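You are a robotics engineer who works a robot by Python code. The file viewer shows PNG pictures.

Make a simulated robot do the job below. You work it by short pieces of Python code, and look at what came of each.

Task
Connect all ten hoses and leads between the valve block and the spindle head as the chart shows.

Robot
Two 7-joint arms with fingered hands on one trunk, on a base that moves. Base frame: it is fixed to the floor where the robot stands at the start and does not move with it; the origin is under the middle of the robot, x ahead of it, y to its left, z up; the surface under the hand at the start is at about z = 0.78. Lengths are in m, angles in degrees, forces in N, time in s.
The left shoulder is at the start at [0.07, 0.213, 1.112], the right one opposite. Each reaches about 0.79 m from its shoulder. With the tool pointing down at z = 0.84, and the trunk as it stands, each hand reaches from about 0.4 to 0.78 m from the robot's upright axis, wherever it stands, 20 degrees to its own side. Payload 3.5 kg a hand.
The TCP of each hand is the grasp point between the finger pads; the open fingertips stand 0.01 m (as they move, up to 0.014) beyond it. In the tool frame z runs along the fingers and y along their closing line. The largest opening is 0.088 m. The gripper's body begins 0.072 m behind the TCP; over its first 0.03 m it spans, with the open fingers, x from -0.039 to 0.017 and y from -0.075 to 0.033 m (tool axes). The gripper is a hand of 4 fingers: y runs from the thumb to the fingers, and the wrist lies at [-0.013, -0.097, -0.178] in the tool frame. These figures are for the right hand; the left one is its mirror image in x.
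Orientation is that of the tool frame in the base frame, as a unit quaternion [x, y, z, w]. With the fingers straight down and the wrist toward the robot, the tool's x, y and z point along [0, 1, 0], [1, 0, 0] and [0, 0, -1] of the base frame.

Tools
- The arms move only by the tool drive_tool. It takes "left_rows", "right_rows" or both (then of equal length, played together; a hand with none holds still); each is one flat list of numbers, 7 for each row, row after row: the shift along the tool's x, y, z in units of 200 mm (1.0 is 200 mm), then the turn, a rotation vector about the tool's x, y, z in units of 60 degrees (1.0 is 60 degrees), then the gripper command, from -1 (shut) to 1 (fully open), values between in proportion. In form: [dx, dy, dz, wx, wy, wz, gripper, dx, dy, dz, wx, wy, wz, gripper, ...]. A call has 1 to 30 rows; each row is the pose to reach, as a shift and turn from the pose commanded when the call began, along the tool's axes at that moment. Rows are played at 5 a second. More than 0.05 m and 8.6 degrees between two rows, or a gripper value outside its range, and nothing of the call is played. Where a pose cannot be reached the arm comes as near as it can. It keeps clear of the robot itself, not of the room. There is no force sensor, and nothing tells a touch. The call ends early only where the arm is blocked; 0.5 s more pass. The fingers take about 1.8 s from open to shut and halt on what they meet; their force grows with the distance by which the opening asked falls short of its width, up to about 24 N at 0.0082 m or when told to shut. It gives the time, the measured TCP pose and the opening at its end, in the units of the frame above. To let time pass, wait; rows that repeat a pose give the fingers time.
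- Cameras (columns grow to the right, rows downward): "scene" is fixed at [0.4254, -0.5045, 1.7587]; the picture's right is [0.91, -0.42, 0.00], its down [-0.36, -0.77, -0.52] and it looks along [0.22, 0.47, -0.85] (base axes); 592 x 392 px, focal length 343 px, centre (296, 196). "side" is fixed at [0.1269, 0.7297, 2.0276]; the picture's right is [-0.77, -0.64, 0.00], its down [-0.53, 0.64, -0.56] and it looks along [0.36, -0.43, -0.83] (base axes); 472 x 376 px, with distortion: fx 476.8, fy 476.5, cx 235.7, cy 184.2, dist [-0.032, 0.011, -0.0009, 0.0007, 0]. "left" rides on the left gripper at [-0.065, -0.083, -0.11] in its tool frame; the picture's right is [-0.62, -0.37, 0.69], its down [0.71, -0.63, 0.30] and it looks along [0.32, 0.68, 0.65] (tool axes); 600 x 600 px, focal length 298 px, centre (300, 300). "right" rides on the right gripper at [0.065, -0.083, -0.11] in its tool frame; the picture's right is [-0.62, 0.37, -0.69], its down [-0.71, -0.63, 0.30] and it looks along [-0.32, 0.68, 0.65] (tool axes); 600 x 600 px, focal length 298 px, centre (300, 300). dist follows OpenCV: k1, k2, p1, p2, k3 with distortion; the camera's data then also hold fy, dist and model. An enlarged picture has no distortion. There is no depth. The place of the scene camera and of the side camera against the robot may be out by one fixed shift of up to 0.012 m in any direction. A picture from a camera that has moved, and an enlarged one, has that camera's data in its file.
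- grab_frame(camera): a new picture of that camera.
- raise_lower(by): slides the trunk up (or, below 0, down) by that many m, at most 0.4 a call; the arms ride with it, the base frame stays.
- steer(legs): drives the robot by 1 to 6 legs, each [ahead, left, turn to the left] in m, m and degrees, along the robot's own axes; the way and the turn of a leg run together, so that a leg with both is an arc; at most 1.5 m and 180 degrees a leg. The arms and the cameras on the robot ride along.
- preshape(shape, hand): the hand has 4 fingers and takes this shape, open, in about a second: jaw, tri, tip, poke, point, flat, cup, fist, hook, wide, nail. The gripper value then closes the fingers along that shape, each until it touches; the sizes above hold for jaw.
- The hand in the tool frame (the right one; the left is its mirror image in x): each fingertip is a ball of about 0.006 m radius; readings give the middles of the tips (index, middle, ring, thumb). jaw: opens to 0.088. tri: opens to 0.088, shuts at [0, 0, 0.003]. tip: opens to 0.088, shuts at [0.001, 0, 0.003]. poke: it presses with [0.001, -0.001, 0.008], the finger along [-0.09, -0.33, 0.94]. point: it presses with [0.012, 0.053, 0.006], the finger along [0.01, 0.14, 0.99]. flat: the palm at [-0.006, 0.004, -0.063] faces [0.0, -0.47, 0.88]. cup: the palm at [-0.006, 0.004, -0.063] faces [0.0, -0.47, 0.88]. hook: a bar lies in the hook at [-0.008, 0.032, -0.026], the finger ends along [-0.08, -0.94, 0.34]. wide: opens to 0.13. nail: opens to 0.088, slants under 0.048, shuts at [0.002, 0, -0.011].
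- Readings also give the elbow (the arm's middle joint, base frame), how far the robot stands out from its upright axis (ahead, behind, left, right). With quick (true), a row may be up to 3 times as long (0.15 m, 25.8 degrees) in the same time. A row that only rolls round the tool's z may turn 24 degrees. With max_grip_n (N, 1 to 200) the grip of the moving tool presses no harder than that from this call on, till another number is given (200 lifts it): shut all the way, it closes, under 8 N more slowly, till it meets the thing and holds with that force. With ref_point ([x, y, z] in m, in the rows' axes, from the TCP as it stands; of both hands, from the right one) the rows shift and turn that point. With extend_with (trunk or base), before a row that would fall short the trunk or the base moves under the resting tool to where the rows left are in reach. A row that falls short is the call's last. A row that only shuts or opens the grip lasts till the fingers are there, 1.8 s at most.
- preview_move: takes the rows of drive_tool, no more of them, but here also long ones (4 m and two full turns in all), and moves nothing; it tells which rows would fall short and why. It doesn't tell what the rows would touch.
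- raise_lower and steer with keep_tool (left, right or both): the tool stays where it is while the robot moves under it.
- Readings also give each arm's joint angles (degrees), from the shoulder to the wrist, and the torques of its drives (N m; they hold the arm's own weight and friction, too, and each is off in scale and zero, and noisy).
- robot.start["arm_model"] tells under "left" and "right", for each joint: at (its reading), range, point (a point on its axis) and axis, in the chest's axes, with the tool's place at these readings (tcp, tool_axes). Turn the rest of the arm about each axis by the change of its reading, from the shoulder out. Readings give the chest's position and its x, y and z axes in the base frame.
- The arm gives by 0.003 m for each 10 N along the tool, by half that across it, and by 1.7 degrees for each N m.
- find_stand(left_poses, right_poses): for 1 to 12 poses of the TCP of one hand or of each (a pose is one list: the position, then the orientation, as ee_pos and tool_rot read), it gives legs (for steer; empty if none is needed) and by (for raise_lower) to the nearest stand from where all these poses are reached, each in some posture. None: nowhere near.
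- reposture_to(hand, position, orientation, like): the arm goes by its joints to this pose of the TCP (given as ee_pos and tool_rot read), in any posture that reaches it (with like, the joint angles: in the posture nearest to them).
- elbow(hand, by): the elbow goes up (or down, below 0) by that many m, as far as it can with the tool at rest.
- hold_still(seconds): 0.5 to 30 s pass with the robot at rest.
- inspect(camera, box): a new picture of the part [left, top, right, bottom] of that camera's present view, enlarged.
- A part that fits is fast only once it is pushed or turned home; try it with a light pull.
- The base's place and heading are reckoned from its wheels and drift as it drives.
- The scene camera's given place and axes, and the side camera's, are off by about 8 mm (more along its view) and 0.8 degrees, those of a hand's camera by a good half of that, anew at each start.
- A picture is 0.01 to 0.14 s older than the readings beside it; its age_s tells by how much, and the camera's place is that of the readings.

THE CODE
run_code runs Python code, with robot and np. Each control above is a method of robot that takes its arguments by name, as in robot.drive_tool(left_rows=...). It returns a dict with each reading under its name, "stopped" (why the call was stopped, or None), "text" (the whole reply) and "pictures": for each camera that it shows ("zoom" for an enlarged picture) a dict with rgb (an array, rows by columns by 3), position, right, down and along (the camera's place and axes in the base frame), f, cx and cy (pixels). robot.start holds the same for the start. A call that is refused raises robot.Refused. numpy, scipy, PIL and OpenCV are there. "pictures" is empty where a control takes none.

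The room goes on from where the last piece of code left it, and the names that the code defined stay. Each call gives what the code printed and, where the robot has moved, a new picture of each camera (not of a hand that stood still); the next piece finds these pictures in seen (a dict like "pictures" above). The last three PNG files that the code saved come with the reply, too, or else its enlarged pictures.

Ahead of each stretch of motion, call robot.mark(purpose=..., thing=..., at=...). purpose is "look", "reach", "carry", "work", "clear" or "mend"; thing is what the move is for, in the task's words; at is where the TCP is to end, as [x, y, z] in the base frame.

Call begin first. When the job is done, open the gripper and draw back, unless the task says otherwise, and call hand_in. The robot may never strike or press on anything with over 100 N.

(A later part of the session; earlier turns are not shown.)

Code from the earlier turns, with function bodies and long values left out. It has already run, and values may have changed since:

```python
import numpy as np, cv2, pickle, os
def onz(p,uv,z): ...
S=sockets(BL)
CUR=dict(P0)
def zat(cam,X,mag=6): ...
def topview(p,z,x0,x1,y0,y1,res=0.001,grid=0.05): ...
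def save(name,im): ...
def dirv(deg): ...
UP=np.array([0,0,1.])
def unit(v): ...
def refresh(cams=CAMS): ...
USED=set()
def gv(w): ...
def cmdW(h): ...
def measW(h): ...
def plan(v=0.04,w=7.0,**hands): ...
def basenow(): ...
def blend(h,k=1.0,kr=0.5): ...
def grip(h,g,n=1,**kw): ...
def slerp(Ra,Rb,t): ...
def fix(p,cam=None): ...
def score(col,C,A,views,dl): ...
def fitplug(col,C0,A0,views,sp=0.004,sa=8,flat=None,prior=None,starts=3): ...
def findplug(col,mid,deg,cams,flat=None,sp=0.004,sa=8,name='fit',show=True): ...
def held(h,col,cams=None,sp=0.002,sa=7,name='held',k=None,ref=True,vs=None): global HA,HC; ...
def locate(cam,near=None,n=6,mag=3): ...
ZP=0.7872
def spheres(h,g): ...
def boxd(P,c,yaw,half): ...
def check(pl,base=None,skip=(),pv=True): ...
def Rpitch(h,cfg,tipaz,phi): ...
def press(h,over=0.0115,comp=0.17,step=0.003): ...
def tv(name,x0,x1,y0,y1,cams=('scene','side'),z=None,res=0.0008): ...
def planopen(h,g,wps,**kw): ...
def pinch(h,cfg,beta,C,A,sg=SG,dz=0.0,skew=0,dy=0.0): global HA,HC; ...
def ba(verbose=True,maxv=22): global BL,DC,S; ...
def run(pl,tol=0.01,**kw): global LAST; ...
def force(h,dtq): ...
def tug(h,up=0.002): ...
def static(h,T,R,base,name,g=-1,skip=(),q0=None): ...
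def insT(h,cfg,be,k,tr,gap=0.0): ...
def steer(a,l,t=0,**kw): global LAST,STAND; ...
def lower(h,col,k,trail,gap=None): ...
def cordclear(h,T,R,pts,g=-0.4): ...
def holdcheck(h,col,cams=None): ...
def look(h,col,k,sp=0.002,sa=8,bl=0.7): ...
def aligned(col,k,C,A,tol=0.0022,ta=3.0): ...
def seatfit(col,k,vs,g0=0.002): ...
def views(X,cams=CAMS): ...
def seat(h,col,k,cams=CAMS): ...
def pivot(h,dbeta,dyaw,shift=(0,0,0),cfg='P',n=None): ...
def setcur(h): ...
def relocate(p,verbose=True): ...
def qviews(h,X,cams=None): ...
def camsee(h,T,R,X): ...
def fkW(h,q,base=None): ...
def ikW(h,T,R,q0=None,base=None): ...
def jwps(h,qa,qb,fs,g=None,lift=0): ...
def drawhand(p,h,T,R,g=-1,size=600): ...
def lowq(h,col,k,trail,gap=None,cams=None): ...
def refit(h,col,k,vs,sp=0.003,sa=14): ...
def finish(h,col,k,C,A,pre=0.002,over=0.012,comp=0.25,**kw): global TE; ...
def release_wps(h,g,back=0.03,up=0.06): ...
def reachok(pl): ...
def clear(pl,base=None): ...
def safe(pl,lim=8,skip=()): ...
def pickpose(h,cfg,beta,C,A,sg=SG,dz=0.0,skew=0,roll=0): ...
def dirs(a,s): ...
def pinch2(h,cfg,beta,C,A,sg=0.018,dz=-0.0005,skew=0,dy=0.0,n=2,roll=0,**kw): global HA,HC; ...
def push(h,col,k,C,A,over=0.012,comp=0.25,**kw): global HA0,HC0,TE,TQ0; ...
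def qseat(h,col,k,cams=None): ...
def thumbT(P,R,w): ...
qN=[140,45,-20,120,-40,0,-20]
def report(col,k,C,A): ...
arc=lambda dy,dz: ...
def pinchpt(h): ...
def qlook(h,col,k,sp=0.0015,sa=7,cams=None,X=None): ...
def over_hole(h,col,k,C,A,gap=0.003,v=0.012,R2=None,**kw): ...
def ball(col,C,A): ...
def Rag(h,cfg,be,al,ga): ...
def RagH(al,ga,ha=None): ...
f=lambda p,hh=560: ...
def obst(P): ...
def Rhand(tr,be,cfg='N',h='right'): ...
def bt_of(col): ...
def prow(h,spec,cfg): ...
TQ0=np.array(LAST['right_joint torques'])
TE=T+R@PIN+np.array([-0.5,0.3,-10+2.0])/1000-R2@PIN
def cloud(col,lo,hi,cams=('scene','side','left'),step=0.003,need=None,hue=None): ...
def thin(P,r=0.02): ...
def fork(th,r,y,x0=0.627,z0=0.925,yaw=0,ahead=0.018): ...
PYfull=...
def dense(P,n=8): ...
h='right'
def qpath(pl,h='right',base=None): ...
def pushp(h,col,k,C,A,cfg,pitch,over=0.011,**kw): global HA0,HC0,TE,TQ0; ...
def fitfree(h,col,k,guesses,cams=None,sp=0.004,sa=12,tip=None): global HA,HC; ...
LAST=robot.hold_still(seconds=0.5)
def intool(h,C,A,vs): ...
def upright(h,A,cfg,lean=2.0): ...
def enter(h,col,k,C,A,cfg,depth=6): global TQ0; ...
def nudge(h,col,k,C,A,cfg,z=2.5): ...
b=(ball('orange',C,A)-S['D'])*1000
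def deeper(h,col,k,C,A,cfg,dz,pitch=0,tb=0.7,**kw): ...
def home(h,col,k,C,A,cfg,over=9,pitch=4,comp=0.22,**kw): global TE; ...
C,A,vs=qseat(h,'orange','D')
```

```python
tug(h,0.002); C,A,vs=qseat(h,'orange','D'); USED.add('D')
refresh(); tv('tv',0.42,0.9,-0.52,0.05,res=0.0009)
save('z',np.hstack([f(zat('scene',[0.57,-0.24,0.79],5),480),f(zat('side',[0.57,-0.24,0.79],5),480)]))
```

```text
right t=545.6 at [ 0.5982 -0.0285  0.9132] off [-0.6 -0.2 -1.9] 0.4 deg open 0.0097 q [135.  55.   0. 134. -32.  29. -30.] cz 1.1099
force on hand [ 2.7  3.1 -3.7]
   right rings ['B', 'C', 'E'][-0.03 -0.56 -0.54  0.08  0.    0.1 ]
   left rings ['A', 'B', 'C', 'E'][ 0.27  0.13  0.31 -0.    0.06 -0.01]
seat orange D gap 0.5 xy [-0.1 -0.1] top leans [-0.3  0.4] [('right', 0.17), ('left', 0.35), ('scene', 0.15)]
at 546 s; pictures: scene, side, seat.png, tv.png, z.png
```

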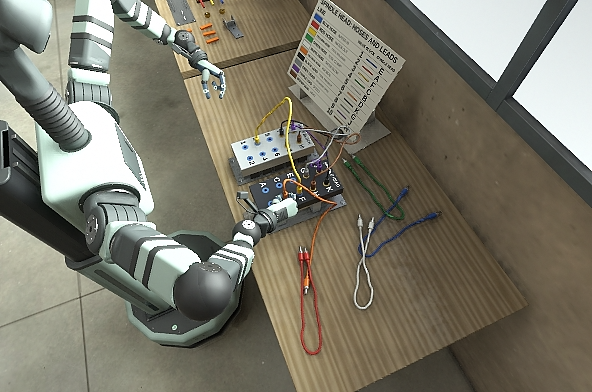

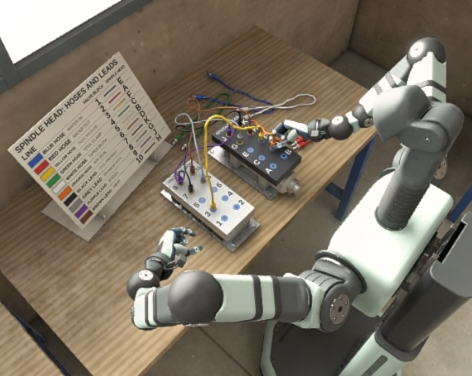

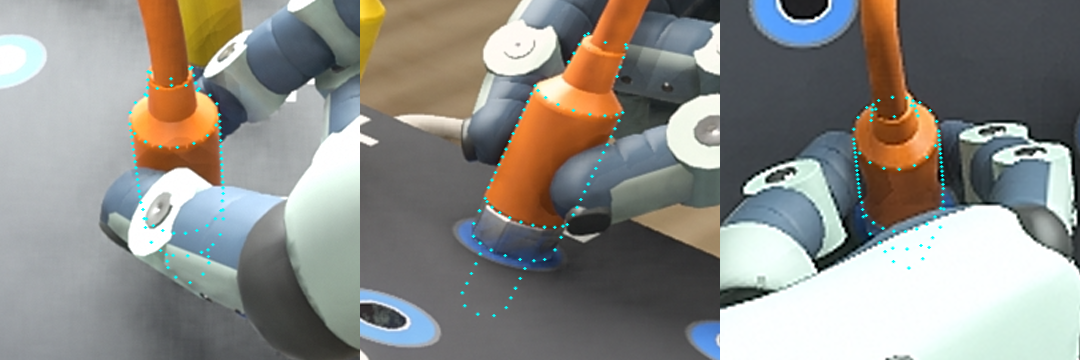

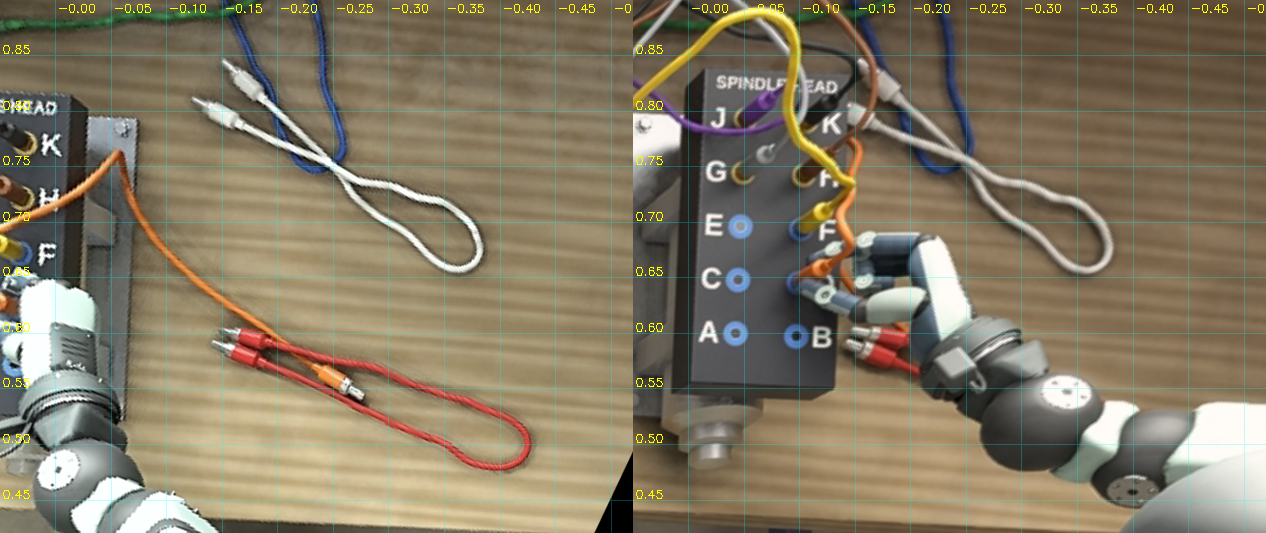

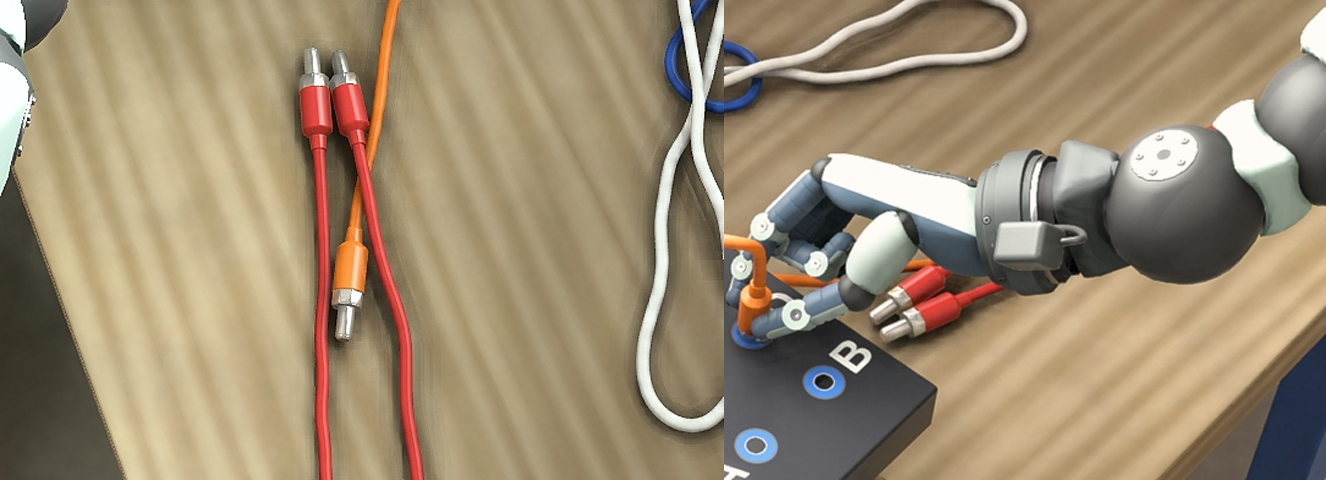

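```python
Co,Ao=findplug('orange',[0.560,-0.248],-123,('scene',),flat=ZP,sp=0.006,sa=10)
tv('tv',0.47,0.65,-0.40,-0.12,cams=('scene',),z=0.784,res=0.0003)
p=fix(zat('scene',[0.55,-0.27,0.784],5)); hsv=cv2.cvtColor(p['rgb'],cv2.COLOR_RGB2HSV).astype(int)
m=((np.abs((hsv[...,0]+90)%180-90)<=4)&(hsv[...,1]>130)); vv,uu=np.nonzero(m)
P=np.array([onz(p,[u,v],0.784) for u,v in zip(uu[::5],vv[::5])]).reshape(-1,3); n=np.cross(UP,Ao); s=(P-Co)@Ao*1000; l=(P-Co)@n*1000
for s0 in range(-70,130,15):
    k=np.abs(s-s0)<3; L=l[k]
    if len(L)>4: mid=(L.min()+L.max())/2; print(s0,'%.1f %.1f'%(np.median(L[L<mid]),np.median(L[L>mid])))
print('n',n)
for be in (55,65,75):
    Tp,Rp=pickpose(h,'N',be,Co,Ao,0.018,-0.0008); static(h,Tp,Rp,basenow(),'pick%d'%be,q0=np.array(LAST['right_joint angles']))
```

```text
fit shoulder [ 0.5505 -0.2646  0.7872] dir -122.2 slope 0.0 [('scene', 0.51)]
-70 -21.2 -1.1
-55 -18.8 4.6
-40 -16.0 8.8
-25 -13.7 13.3
-10 -11.5 19.9
5 -11.2 26.9
20 -9.8 29.3
35 -7.0 30.3
50 -7.3 33.5
65 -3.3 38.1
80 -0.4 41.5
95 3.0 46.7
110 1.3 4.1
n [ 0.846  -0.5332  0.    ]
pick55                 [115   5   4 111  51  14  21] e 0.000 m 28 {'spindle': (11, 'cam')}
pick65                 [120  11   1 116  42  21  20] e 0.000 m 28 {'spindle': (22, 'cam')}
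pick75                 [125  18  -2 119  32  28  16] e 0.000 m 25 {}
at 546 s; pictures: fit.png, tv.png
```

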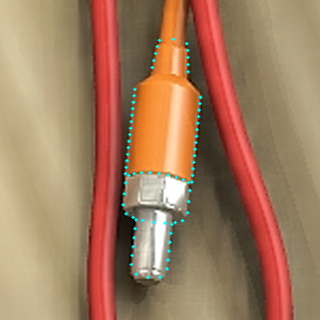

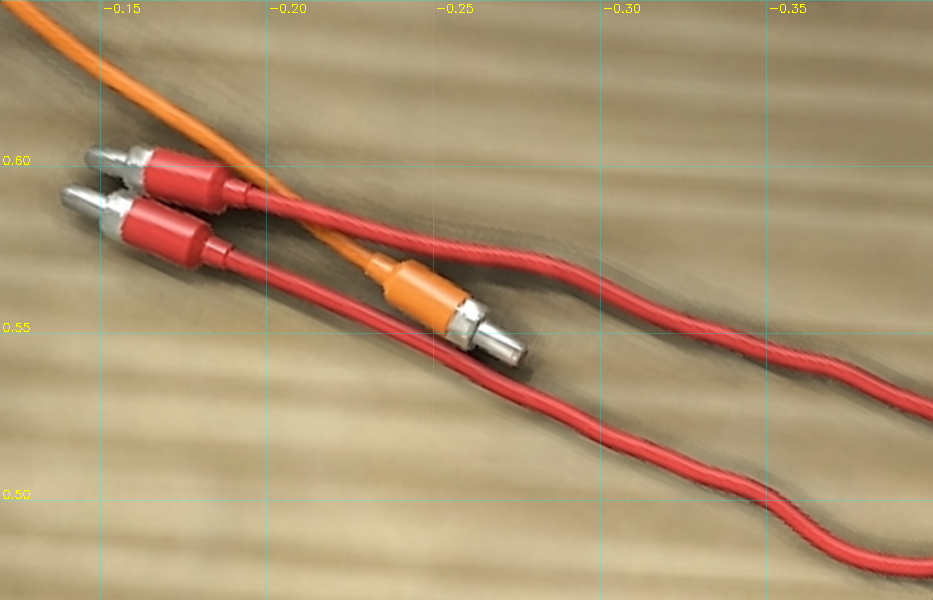

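```python
Tp,Rp=pickpose(h,'N',66,Co,Ao,0.018,-0.0003); T,R=cmdW(h); g1=gv(0.024); g0=gv(0.004); g2=gv(0.028)
Td=Tp+0.046*Ao+0.0107*n
w=release_wps(h,g1,0.03,0.03)
wps=[w[0],([0.575,-0.13,0.945],slerp(R,Rp,0.25),g1),([0.55,-0.26,0.88],slerp(R,Rp,0.85),g0),(Td+[0,0,0.03],Rp,g0),(Td+[0,0,0.012],Rp,g0)]
pl=planopen(h,g1,wps,v=0.035); print(safe(pl))
```

```text
right 15 rows; margin (7, 2) err 0.0000 end q [122.   5. -17. 118.  22.  23.  18.] {'table': (13.0, 'itip', 14), 'spindle': (14.4, 'ttip', 0), 'pD': (2.0, 'ttip', 0), 'pF': (16.4, 'itip', 0)}
True
at 546 s; pictures: scene, side
```

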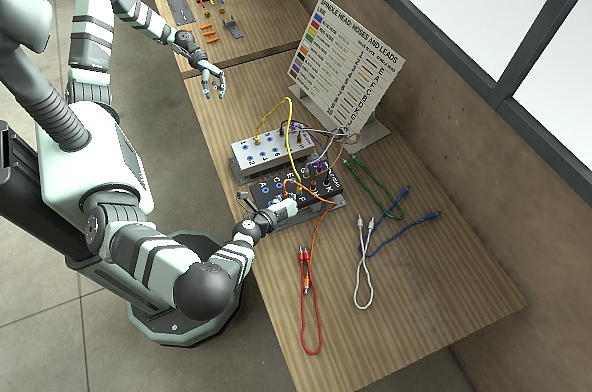

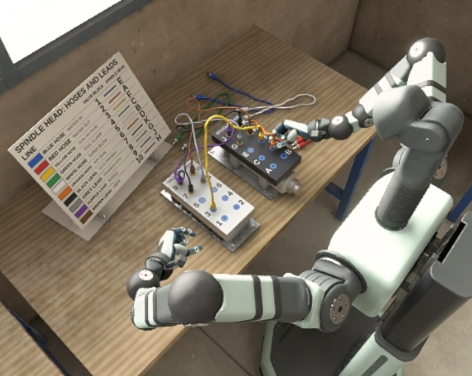

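```python
robot.mark(purpose='clear',thing='orange hose plug in D',at=[float(x) for x in w[0][0]])
grip(h,g1,1)
robot.mark(purpose='reach',thing='second orange hose plug',at=[float(x) for x in Tp])
pl=plan(v=0.035,**{h:wps}); run(pl); refresh(); print(blend(h))
Co,Ao=findplug('orange',Co-0.016*Ao,Ao,('right','scene'),flat=ZP,sp=0.003,sa=6)
Tm,Rm=measW(h); e=Tm+np.array(LAST['right_fingertips'])[[0,3]]@Rm.T-Co; print('tips s',e@Ao*1000,'l',e@n*1000,'z',e[:,2]*1000)
```

```text
right t=547.1 at [ 0.5984 -0.0291  0.9127] off [-0.4 -0.8 -2.4] 0.2 deg open 0.0236 q [135.  55.  -0. 134. -32.  29. -30.] cz 1.1101
right t=550.5 at [ 0.5452 -0.294   0.8006] off [-0. -1. -1.] 0.4 deg open 0.0035 q [119.  -3. -24. 119.  14.  23.  22.] cz 1.1104
[-0.2648  0.0297 -0.5324]
fit shoulder [ 0.551  -0.2642  0.7872] dir -121.9 slope 0.0 [('right', 0.46), ('scene', 0.06)]
tips s [28.8285 29.2902] l [19.38    1.1759] z [8.5669 9.8939]
at 551 s; pictures: scene, right, side, fit.png
```

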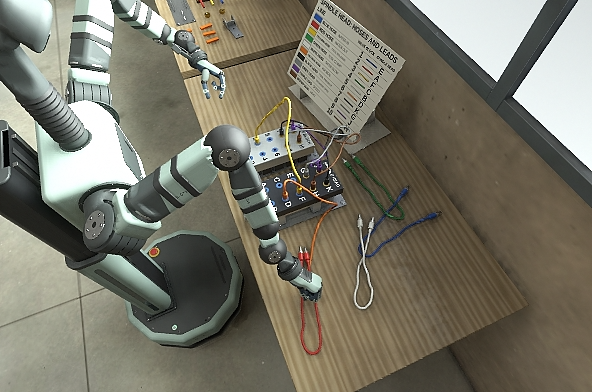

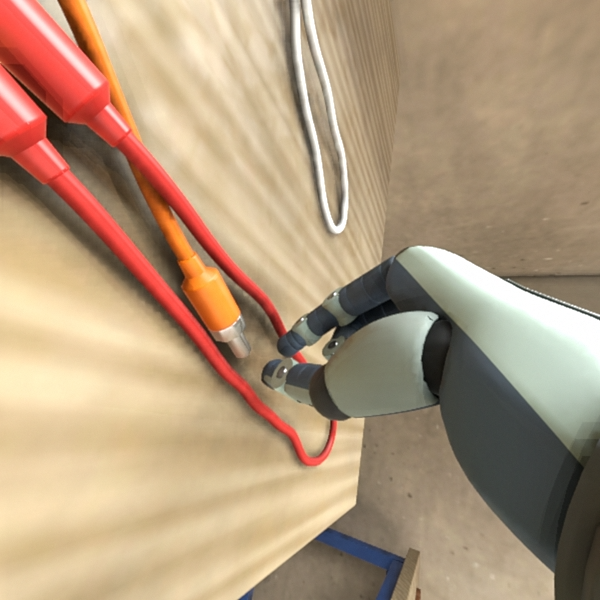

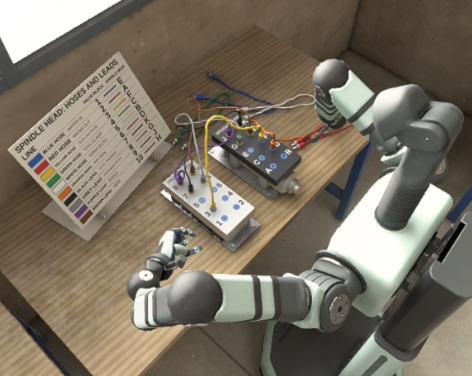

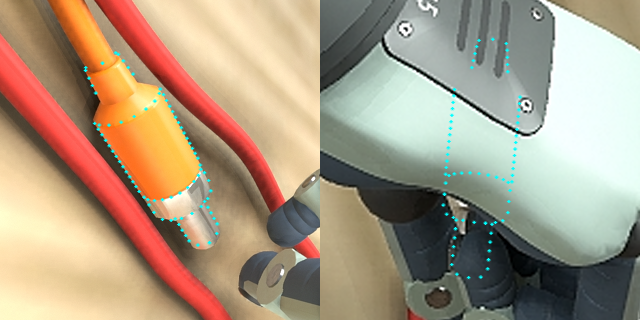

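```python
Tp,Rp=pickpose(h,'N',66,Co,Ao,0.018,0.0003); T,R=cmdW(h); Td=np.r_[T[:2],Tp[2]]
Tq=Tp+0.044*Ao
rows=[((T+Td)/2,R,g0),(Td,Rp,g0),(Td*0.67+Tq*0.33,Rp,gv(0.012)),(Td*0.33+Tq*0.67,Rp,gv(0.020)),(Tq,Rp,g2),(Tp+0.038*Ao,Rp,g2),(Tp+0.029*Ao,Rp,g2),(Tp+0.02*Ao,Rp,g2)]
run({h:rows}); refresh(); print(blend(h))
Co,Ao=findplug('orange',Co-0.016*Ao,Ao,('right',),flat=ZP,sp=0.003,sa=8)
Tm,Rm=measW(h); e=Tm+np.array(LAST['right_fingertips'])[[0,3]]@Rm.T-Co; print('tips s',e@Ao*1000,'l',e@n*1000,'z',e[:,2]*1000)
```

```text
right t=553.2 at [ 0.5506 -0.2651  0.7903] off [ 0.1 -0.2  0.1] 0.2 deg open 0.0269 q [118.  -6. -20. 119.  18.  22.  28.] cz 1.1113
[ 0.5859 -0.4108 -0.8165]
fit shoulder [ 0.5548 -0.2602  0.7872] dir -121.6 slope 0.0 [('right', 0.53)]
tips s [7.9963 7.9942] l [ 18.4651 -20.6355] z [-0.1001  0.8768]
at 553 s; pictures: scene, right, side, fit.png
```

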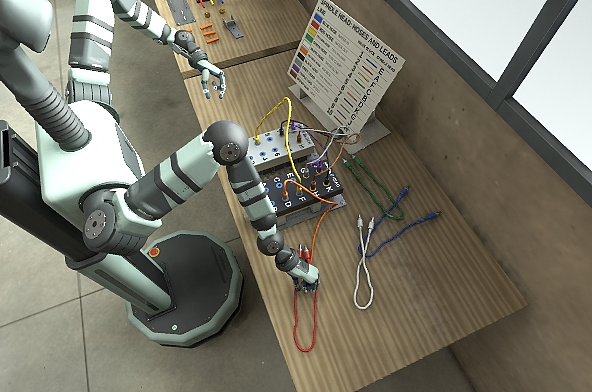

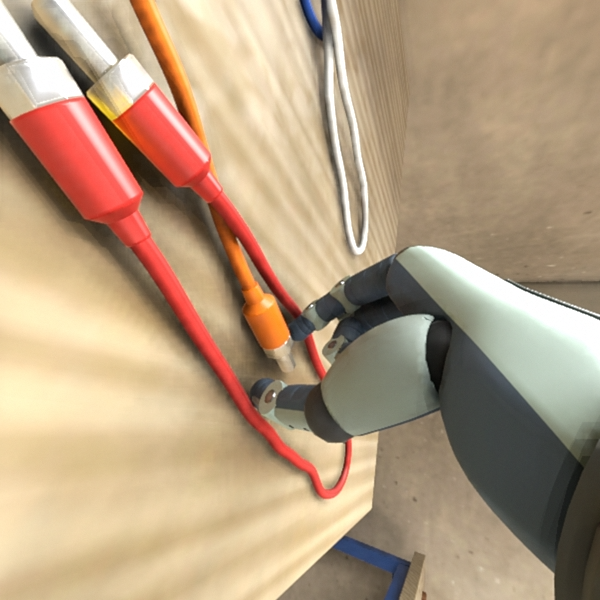

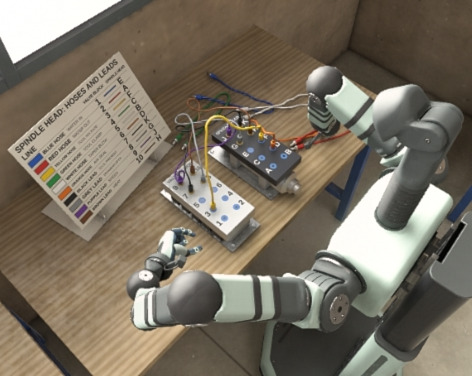

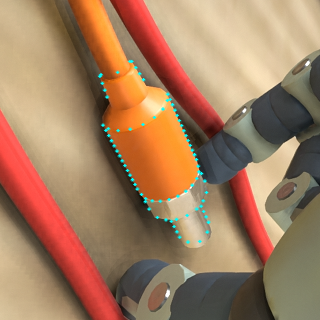

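```python
Tp,Rp=pickpose(h,'N',66,Co,Ao,0.020,-0.0002); T,R=cmdW(h); g3=gv(0.023)
run({h:[(T+(Tp-T)*fr,Rp,g3) for fr in (0.25,0.55,0.85,1)]}); refresh(); print(blend(h))
Co,Ao=findplug('orange',Co-0.016*Ao,Ao,('right',),flat=ZP,sp=0.003,sa=8)
Tm,Rm=measW(h); e=Tm+np.array(LAST['right_fingertips'])[[0,3]]@Rm.T-Co; print('tips s',e@Ao*1000,'l',e@n*1000,'z',e[:,2]*1000)
print(pickpose(h,'N',66,Co,Ao,0.018,-0.0005)[0]-cmdW(h)[0])
```

```text
right t=554.3 at [ 0.5646 -0.2393  0.7905] off [-1.3  2.8  0.8] 0.3 deg open 0.0246 q [118. -10. -17. 117.  20.  18.  31.] cz 1.1113
[ 0.7859 -2.2108 -1.0165]
fit shoulder [ 0.5586 -0.2459  0.7872] dir -120.6 slope 0.0 [('right', 0.25)]
tips s [-6.8351 -8.1151] l [ 18.6223 -16.0829] z [0.6329 1.7396]
[ 0.0034  0.011  -0.0006]
at 554 s; pictures: scene, right, side, fit.png
```

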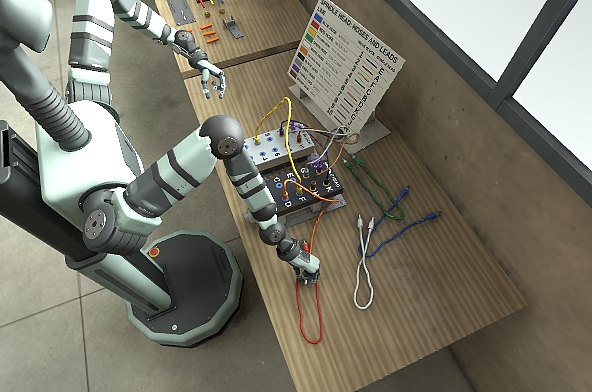

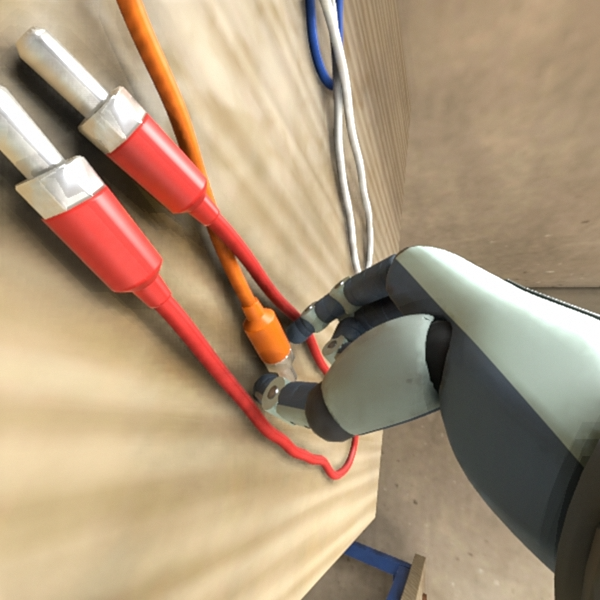

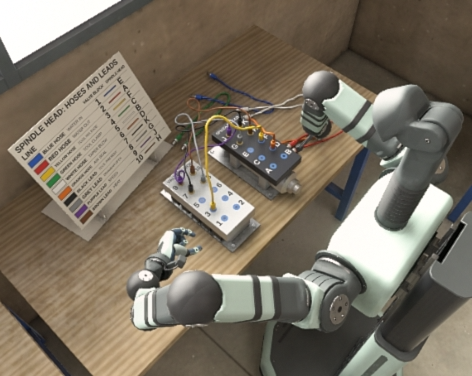

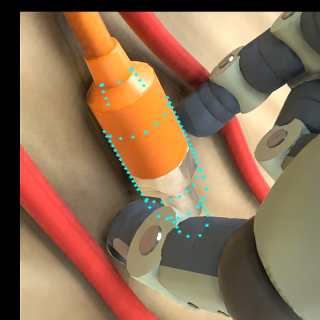

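```python
Co,Ao=findplug('orange',Co-0.028*Ao,Ao,('right',),flat=ZP,sp=0.004,sa=6)
Tm,Rm=measW(h); e=Tm+np.array(LAST['right_fingertips'])[[0,3]]@Rm.T-Co; print('tips s',e@Ao*1000,'l',e@n*1000,'z',e[:,2]*1000)
Tp,Rp=pickpose(h,'N',66,Co,Ao,0.018,-0.0003); print(Tp,Tp-cmdW(h)[0]); static(h,Tp,Rp,basenow(),'pick',q0=np.array(LAST['right_joint angles']))
save('tv',topview(fix(CUR['right'],'right'),0.785,0.52,0.64,-0.28,-0.12,0.00025))
```

```text
fit shoulder [ 0.5626 -0.239   0.7872] dir -120.8 slope 0.0 [('right', 0.54)]
tips s [ 1.1369 -0.07  ] l [ 18.9071 -15.798 ] z [0.6329 1.7396]
[ 0.5725 -0.2225  0.7896] [ 0.0075  0.0179 -0.0004]
pick                   [120   7   3 115  42  20  23] e 0.000 m 29 {'spindle': (-3, 'cam')}
at 554 s; pictures: fit.png, tv.png
```

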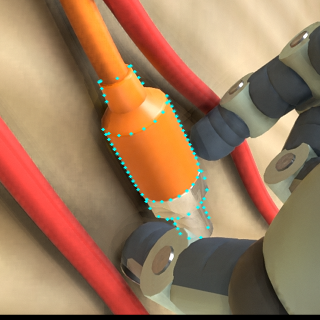

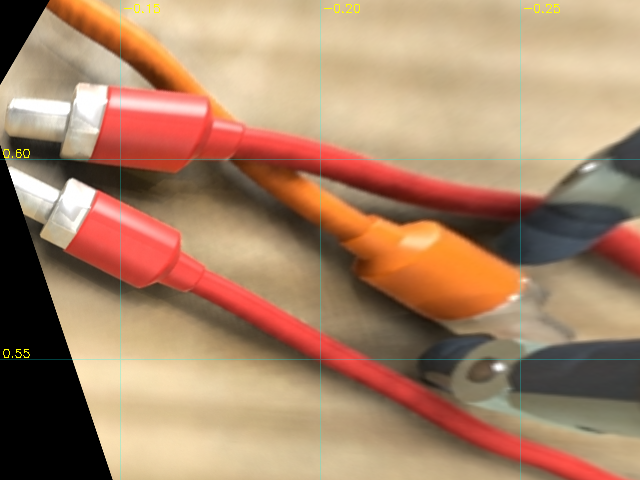

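```python
b=basenow()
for be,ro in ((66,0),(66,10),(66,-10),(72,0),(72,-10),(80,0),(60,-15)):
    Tp,Rp=pickpose(h,'N',be,Co,Ao,0.018,-0.0003,roll=ro); static(h,Tp,Rp,b,'pick%d roll%d'%(be,ro),q0=np.array(LAST['right_joint angles']))
for tr in (215,230,245,260):
    for be in (50,60,70,78):
        T,R=insT('right','N',be,'6',tr,0.012); static('right',T,R,b,'6 tr%d be%d'%(tr,be),q0=qN); print('     yellow',cordclear(h,T,R,dense(PYfull)))
```

```text
pick66 roll0           [120   7   3 115  42  20  23] e 0.000 m 29 {'spindle': (-3, 'cam')}
pick66 roll10          [114   4   6 118  54  29  38] e 0.000 m 26 {'spindle': (-9, 'cam')}
pick66 roll-10         [122   7  -2 110  32   7  12] e 0.000 m 30 {'spindle': (5, 'cam')}
pick72 roll0           [122   9  -1 118  34  24  22] e 0.000 m 26 {'spindle': (6, 'cam')}
pick72 roll-10         [124   9  -5 112  24  10  12] e 0.000 m 32 {'spindle': (14, 'cam')}
pick80 roll0           [125  12  -7 120  22  28  19] e 0.000 m 24 {'spindle': (18, 'cam')}
pick60 roll-15         [120   5  -1 105  35  -2   7] e 0.000 m 28 {'spindle': (0, 'cam')}
6 tr215 be50           [120 -22  46 105  73  28 113] e 0.003 m 0 {}
     yellow {}
6 tr215 be60           [ 70  18  79 112 -11 100 -17] e 0.000 m 15 {'valve': (21, 'rdip')}
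     yellow {}
6 tr215 be70           [ 86  10  53 111 -33 100  -7] e 0.000 m 15 {'valve': (14, 'rdip')}
     yellow {}
6 tr215 be78           [ 91   3  42 109 -33 102   9] e 0.000 m 13 {'valve': (5, 'flange')}
     yellow {}
6 tr230 be50           [114  -6  51 112  66  47  89] e 0.000 m 17 {}
     yellow {}
6 tr230 be60           [ 72  27  85 117  19  81   2] e 0.000 m 27 {'valve': (21, 'rdip')}
     yellow {}
6 tr230 be70           [ 92  15  42 115 -42  82 -11] e 0.000 m 29 {'valve': (14, 'rdip')}
     yellow {}
6 tr230 be78           [ 37  20  95 110 -67  47 -86] e 0.000 m 17 {'valve': (9, 'rdip'), 'spindle': (17, 'fore1'), 'nose': (10, 'fore1')}
     yellow {}
6 tr245 be50           [114  12  48 116  31  51  44] e 0.000 m 28 {}
     yellow {}
6 tr245 be60           [105  20  45 118   2  60  18] e 0.000 m 26 {'valve': (22, 'rdip'), 'spindle': (21, 'flange')}
     yellow {}
6 tr245 be70           [ 94  23  40 115 -39  59 -14] e 0.000 m 29 {'valve': (15, 'rdip'), 'spindle': (0, 'flange')}
     yellow {}
6 tr245 be78           [ 79  27  49 111 -55  50 -34] e 0.000 m 29 {'valve': (9, 'rdip'), 'spindle': (-21, 'wrist'), 'nose': (15, 'wrist')}
     yellow {}
6 tr260 be50           [117  16  35 114  -3  38  14] e 0.000 m 30 {'p8': (21, 'itip')}
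     yellow {}
6 tr260 be60           [108  22  34 113 -20  39   0] e 0.000 m 31 {'spindle': (10, 'flange'), 'p8': (21, 'itip')}
     yellow {}
6 tr260 be70           [ 98  27  37 110 -36  36 -11] e 0.000 m 34 {'valve': (15, 'rdip'), 'spindle': (-14, 'flange'), 'p8': (21, 'itip')}
     yellow {}
6 tr260 be78           [ 89  30  41 107 -45  31 -18] e 0.000 m 37 {'valve': (10, 'rdip'), 'spindle': (-32, 'flange'), 'p8': (21, 'itip'), 'nose': (10, 'wrist')}
     yellow {}
at 554 s; pictures: none, as the robot has not moved
```

```python
Tp,Rp=pickpose(h,'N',74,Co,Ao,0.018,-0.0002,roll=-5); T,R=cmdW(h); gw=gv(0.046); g3=gv(0.023)
Tq=Tp+0.018*Ao+0.001*n
rows=[(Tq,slerp(R,Rp,0.4),gv(0.036)),(Tq,slerp(R,Rp,0.8),gw),(Tq,Rp,gw),(Tq,Rp,gw),(Tq,Rp,gv(0.034)),(Tq*0.8+Tp*0.2,Rp,g3),(Tq*0.4+Tp*0.6,Rp,g3),(Tp,Rp,g3)]
check({h:rows},pv=False); run({h:rows}); refresh(); print(blend(h))
Co,Ao=findplug('orange',Co-0.016*Ao,Ao,('right',),flat=ZP,sp=0.005,sa=8)
Tm,Rm=measW(h); e=Tm+np.array(LAST['right_fingertips'])[[0,3]]@Rm.T-Co; print('tips s',e@Ao*1000,'l',e@n*1000,'z',e[:,2]*1000)
print(pickpose(h,'N',74,Co,Ao,0.018,-0.0005,roll=-5)[0]-cmdW(h)[0])
```

```text
right 8 rows; margin (22, 0) err 0.0000 end q [125.  13.  -2. 116.  29.  18.  14.] {'table': (-1.3, 'itip', 2), 'spindle': (12.9, 'cam', 7)}
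right t=557.7 at [ 0.5717 -0.2242  0.7907] off [-0.7 -1.3  0.8] 0.1 deg open 0.0192 q [122.  -4. -17. 117.  10.  17.  23.] cz 1.1113
[ 0.2623 -0.7239 -3.0041]
fit shoulder [ 0.5712 -0.2215  0.7872] dir -120.6 slope 0.0 [('right', 0.47)]
tips s [1.5848 2.2689] l [12.5994 -9.478 ] z [0.7659 4.0186]
[0.0091 0.0192 0.0004]
at 558 s; pictures: scene, right, side, fit.png
```

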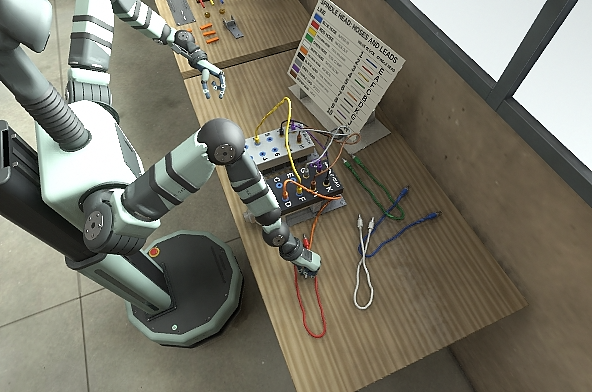

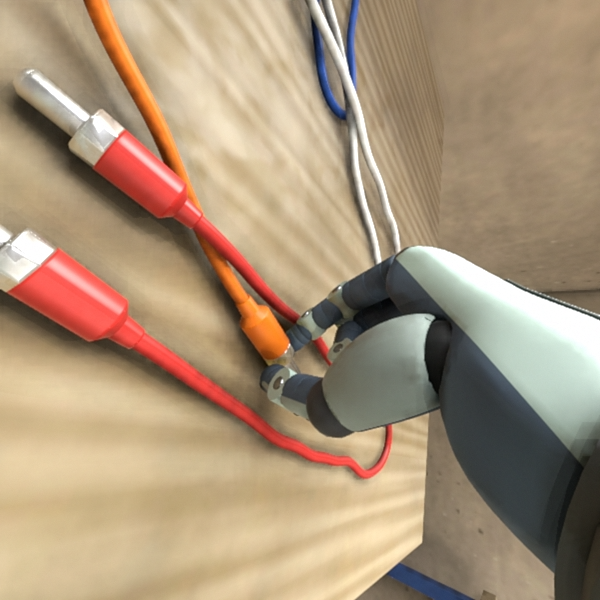

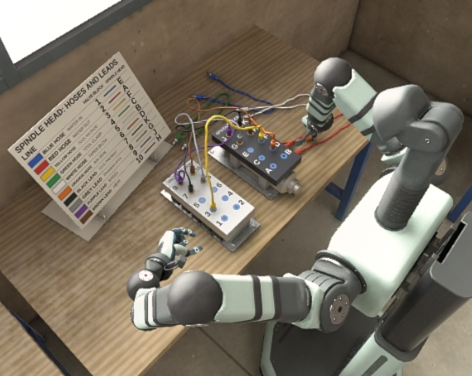

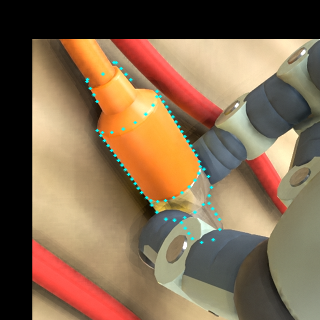

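```python
LAST=robot.hold_still(seconds=0.5); refresh(); print(np.array(LAST['right_fingertips'])[[0,3]],LAST['right_opening'])
Co,Ao=findplug('orange',Co-0.016*Ao,Ao,('right',),flat=ZP,sp=0.002,sa=5)
Tm,Rm=measW(h); e=Tm+np.array(LAST['right_fingertips'])[[0,3]]@Rm.T-Co; print('tips s',e@Ao*1000,'l',e@n*1000,'z',e[:,2]*1000)
save('tv',topview(fix(CUR['right'],'right'),0.785,0.52,0.66,-0.26,-0.10,0.00025))
b=basenow()
for be,ro,sk in ((74,-5,0),(80,-5,0),(86,-5,0),(80,-12,0),(74,-5,-10),(74,-5,10)):
    Tp,Rp=pickpose(h,'N',be,Co,Ao,0.018,-0.0003,roll=ro,skew=sk); static(h,Tp,Rp,b,'pick%d roll%d sk%d'%(be,ro,sk),q0=np.array(LAST['right_joint angles']))
```

```text
[[-0.0003  0.0112  0.0025]
 [ 0.0005 -0.0146  0.0036]] 0.0137
fit shoulder [ 0.572  -0.2232  0.7872] dir -120.6 slope 0.0 [('right', 0.53)]
tips s [2.133  1.6259] l [ 12.0014 -13.8183] z [1.3507 2.2344]
pick74 roll-5 sk0      [124   9  -1 115  29  16  18] e 0.000 m 29 {'spindle': (-3, 'cam')}
pick80 roll-5 sk0      [126  11  -5 116  20  19  17] e 0.000 m 28 {'spindle': (8, 'cam')}
pick86 roll-5 sk0      [127  13  -9 118  12  22  15] e 0.000 m 26 {'spindle': (21, 'cam')}
pick80 roll-12 sk0     [126  11  -8 112  15   8  12] e 0.000 m 32 {'spindle': (18, 'cam')}
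pick74 roll-5 sk-10    [123   7   1 111  34   9  27] e 0.000 m 30 {'spindle': (-6, 'cam'), 'pD': (21, 'cam')}
pick74 roll-5 sk10     [125  10  -5 117  21  22   6] e 0.000 m 27 {'spindle': (4, 'cam')}
at 558 s; pictures: scene, right, side, fit.png, tv.png
```

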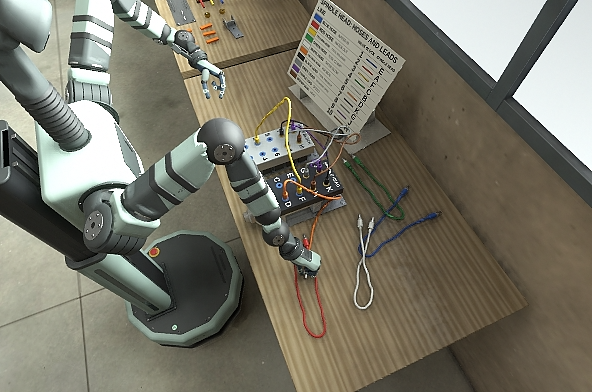

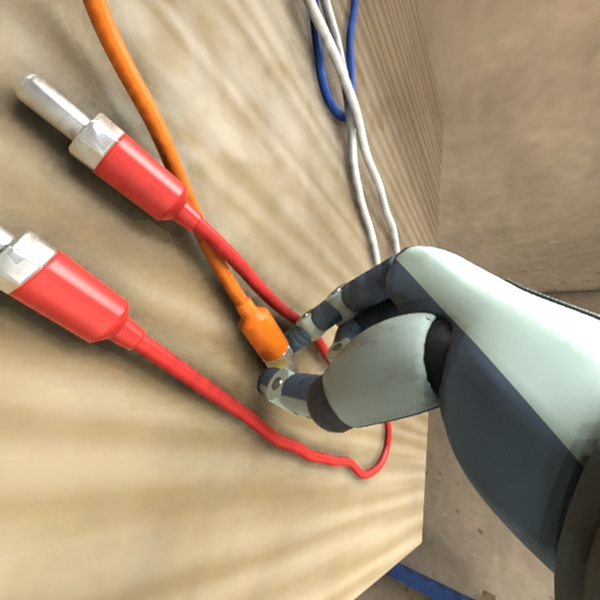

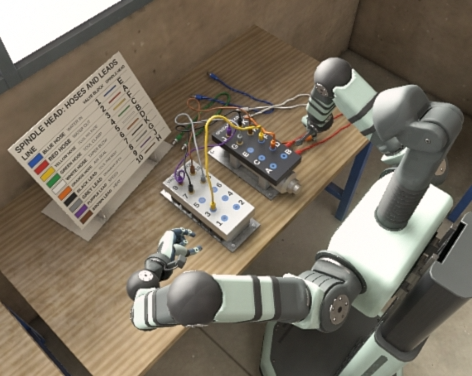

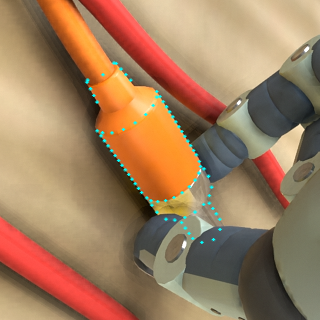

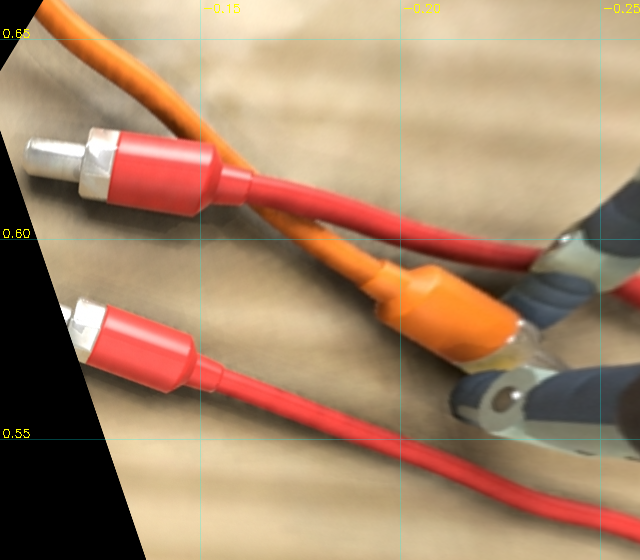

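```python
T,R=cmdW(h); Tp,Rp=pickpose(h,'N',72,Co,Ao,0.018,0.0008)
T1=Tp+0.0235*Ao; T2=T1+0.040*Ao-0.003*n
robot.mark(purpose='work',thing='draw the orange plug out from beside the red hose',at=[float(x) for x in T2])
run({h:[((T+T1)/2,slerp(R,Rp,0.5),g3),(T1,Rp,g3)]}); grip(h,-1,1,max_grip_n=9); print(np.array(LAST['right_fingertips'])[[0,3]])
run({h:[(T1+(T2-T1)*fr,Rp,-1) for fr in (0.2,0.5,0.8,1)]+[(T2,Rp,g2)]}); refresh(); print(blend(h),np.array(LAST['right_fingertips'])[[0,3]])
Co,Ao=findplug('orange',Co+0.024*Ao-0.002*n,Ao,('right',),flat=ZP,sp=0.005,sa=8)
Tm,Rm=measW(h); e=Tm+np.array(LAST['right_fingertips'])[[0,3]]@Rm.T-Co; print('tips s',e@Ao*1000,'l',e@n*1000,'z',e[:,2]*1000)
save('tv',topview(fix(CUR['right'],'right'),0.785,0.50,0.64,-0.30,-0.14,0.00025))
```

```text
right t=559.1 at [ 0.5707 -0.2262  0.7935] off [1.1 0.9 2.6] 0.4 deg open 0.0132 q [121.  -7. -16. 119.  15.  22.  28.] cz 1.1113
right t=560.7 at [ 0.5706 -0.2259  0.7934] off [1.  1.2 2.5] 0.2 deg open 0.0098 q [121.  -7. -16. 119.  15.  22.  28.] cz 1.1113
[[ 0.0009  0.0122  0.0034]
 [ 0.0003 -0.0103  0.0014]]
right t=562.6 at [ 0.5488 -0.2599  0.7928] off [2.  0.  1.9] 0.2 deg open 0.0286 q [121.  -2. -21. 122.  12.  27.  22.] cz 1.1113
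[-0.6329 -0.7372 -1.4326] [[ 0.0001  0.0195  0.0034]
 [-0.0001 -0.021   0.0029]]
fit shoulder [ 0.5465 -0.2484  0.7872] dir -124.4 slope 0.0 [('right', 0.53)]
tips s [ 7.7838 10.6351] l [ 27.5668 -12.9111] z [2.3076 2.9076]
at 563 s; pictures: scene, right, side, fit.png, tv.png
```

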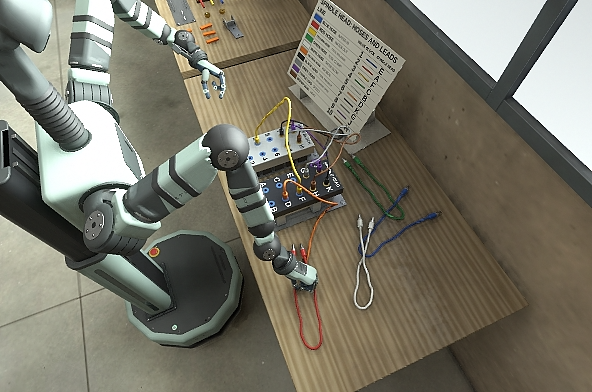

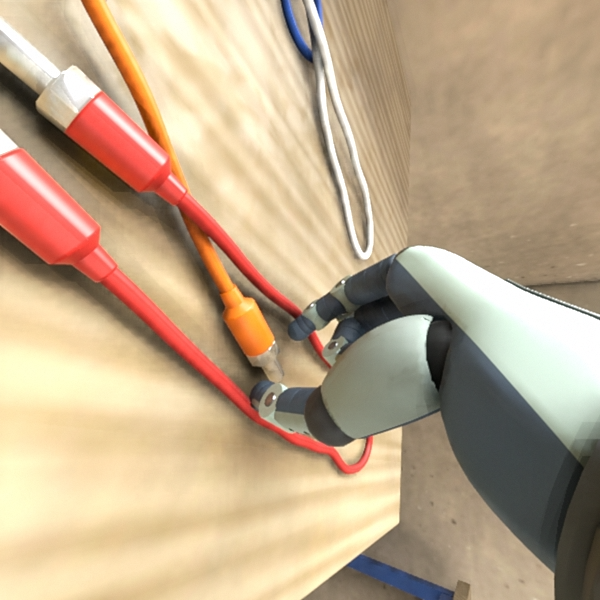

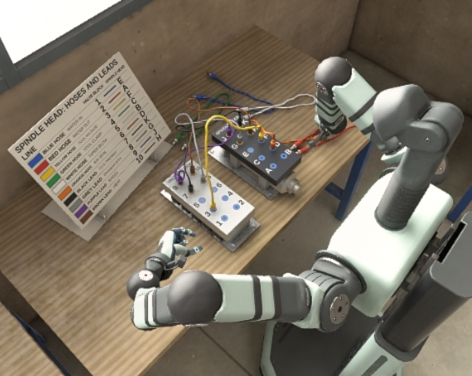

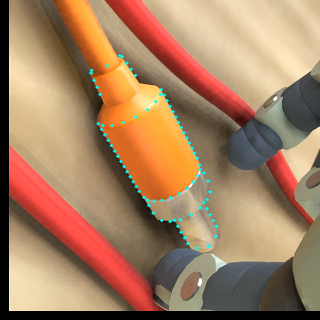

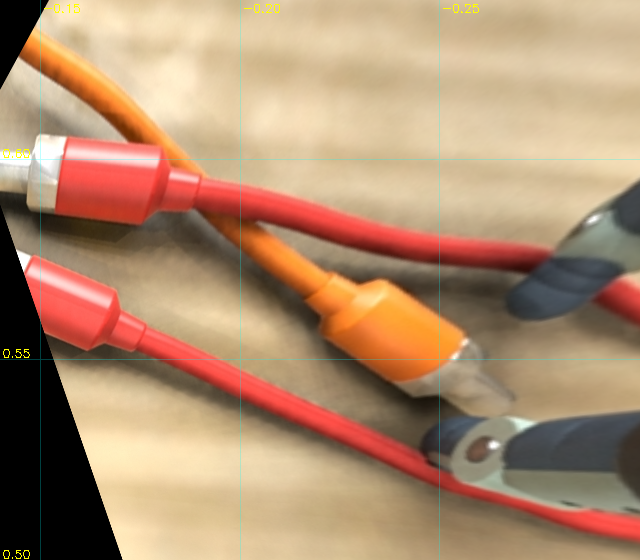

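```python
n=np.cross(UP,Ao); T,R=cmdW(h); Tp,Rp=pickpose(h,'N',68,Co,Ao,0.018,-0.0005); g4=gv(0.020)
static(h,Tp,Rp,basenow(),'pick',q0=np.array(LAST['right_joint angles']))
robot.mark(purpose='reach',thing='second orange hose plug',at=[float(x) for x in Tp])
run({h:[(T+[0,0,0.007],R,g2),(T*0.75+Tp*0.25+[0,0,0.013],slerp(R,Rp,0.4),gv(0.024)),(T*0.3+Tp*0.7+[0,0,0.015],slerp(R,Rp,0.8),g4),(Tp+[0,0,0.013],Rp,g4)]}); refresh(); print(blend(h),np.array(LAST['right_fingertips'])[[0,3]])
Co,Ao=findplug('orange',Co-0.016*Ao,Ao,('right',),flat=ZP,sp=0.003,sa=6)
Tm,Rm=measW(h); e=Tm+np.array(LAST['right_fingertips'])[[0,3]]@Rm.T-Co; print('tips s',e@Ao*1000,'l',e@n*1000,'z',e[:,2]*1000)
```

```text
pick                   [121   8   0 118  40  21  26] e 0.000 m 26 {'spindle': (9, 'cam')}
right t=563.9 at [ 0.5573 -0.2314  0.8016] off [ 0.   1.3 -0.9] 0.4 deg open 0.02 q [122. -10. -16. 121.  19.  17.  33.] cz 1.1113
[-1.1126  0.1056 -1.3205] [[ 0.0001  0.0155  0.0024]
 [-0.0009 -0.0159  0.0018]]
fit shoulder [ 0.5469 -0.2447  0.7872] dir -122.8 slope 0.0 [('right', 0.33)]
tips s [-15.6328 -15.8299] l [ 16.4943 -14.9024] z [12.0651 13.1281]
at 564 s; pictures: scene, right, side, fit.png
```

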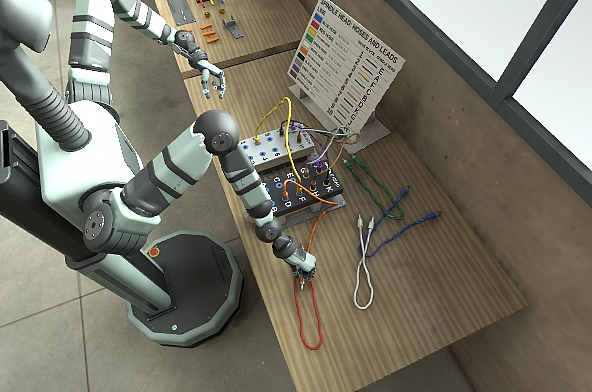

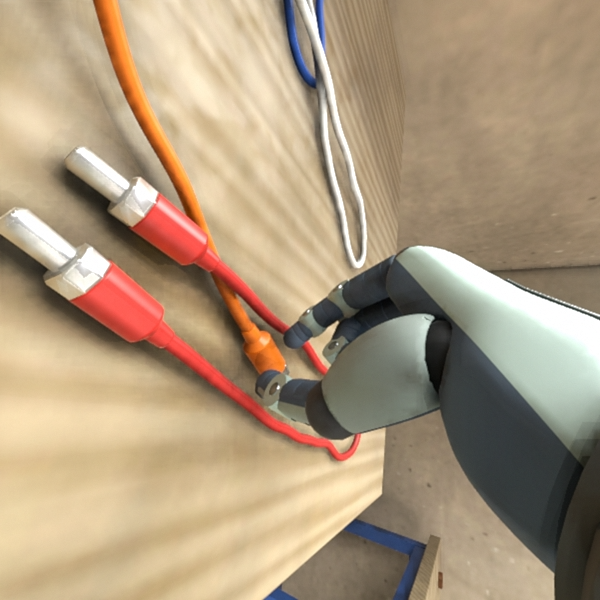

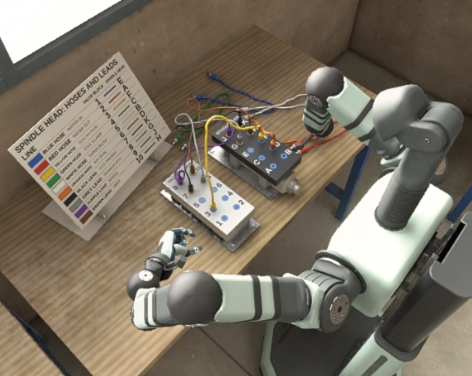

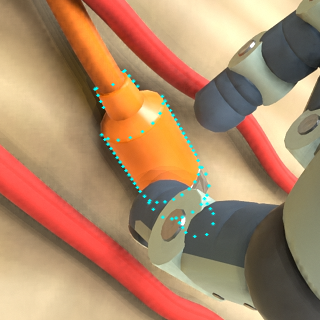

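```python
Cc=np.array([0.5468,-0.2458,0.7872]); Ac=dirv(-123.3)
pinch2('right','N',68,Cc,Ac,sg=0.018,dz=-0.0006,max_grip_n=17)
C,A,vs=qlook('right','orange',None,cams=('right','scene')); intool(h,C,A,vs)
```

```text
right t=564.8 at [ 0.558  -0.2303  0.7936] off [ 0.7 -0.4  4.2] 0.5 deg open 0.0188 q [119. -10. -15. 120.  20.  19.  34.] cz 1.111
right t=566.1 at [ 0.5573 -0.2312  0.793 ] off [ 0.  -1.3  3.6] 0.4 deg open 0.0056 q [119. -10. -15. 120.  20.  19.  34.] cz 1.1098
[-0.0006  0.0117  0.0042 -0.0002 -0.0087  0.0022]
   right rings []
held [-0.0182  0.0027  0.0094] [-0.9354  0.0066  0.3536] beta 69.3 pinch at s=-18.9 off [ 0.2 -1.   0.5] [('right', 0.21), ('scene', 0.27)]
  tips s [-17.1 -18.3] beyond axis [-2.2 -3.9] side [  9.9 -10.5]
  in tool: slid 1.1 s [-19.6 -20.8] beyond -2.8 beta 69 side tilt 0 tips [[-0.6, 11.7, 4.2], [-0.2, -8.7, 2.2]]
at 566 s; pictures: scene, right, side, held.png
```

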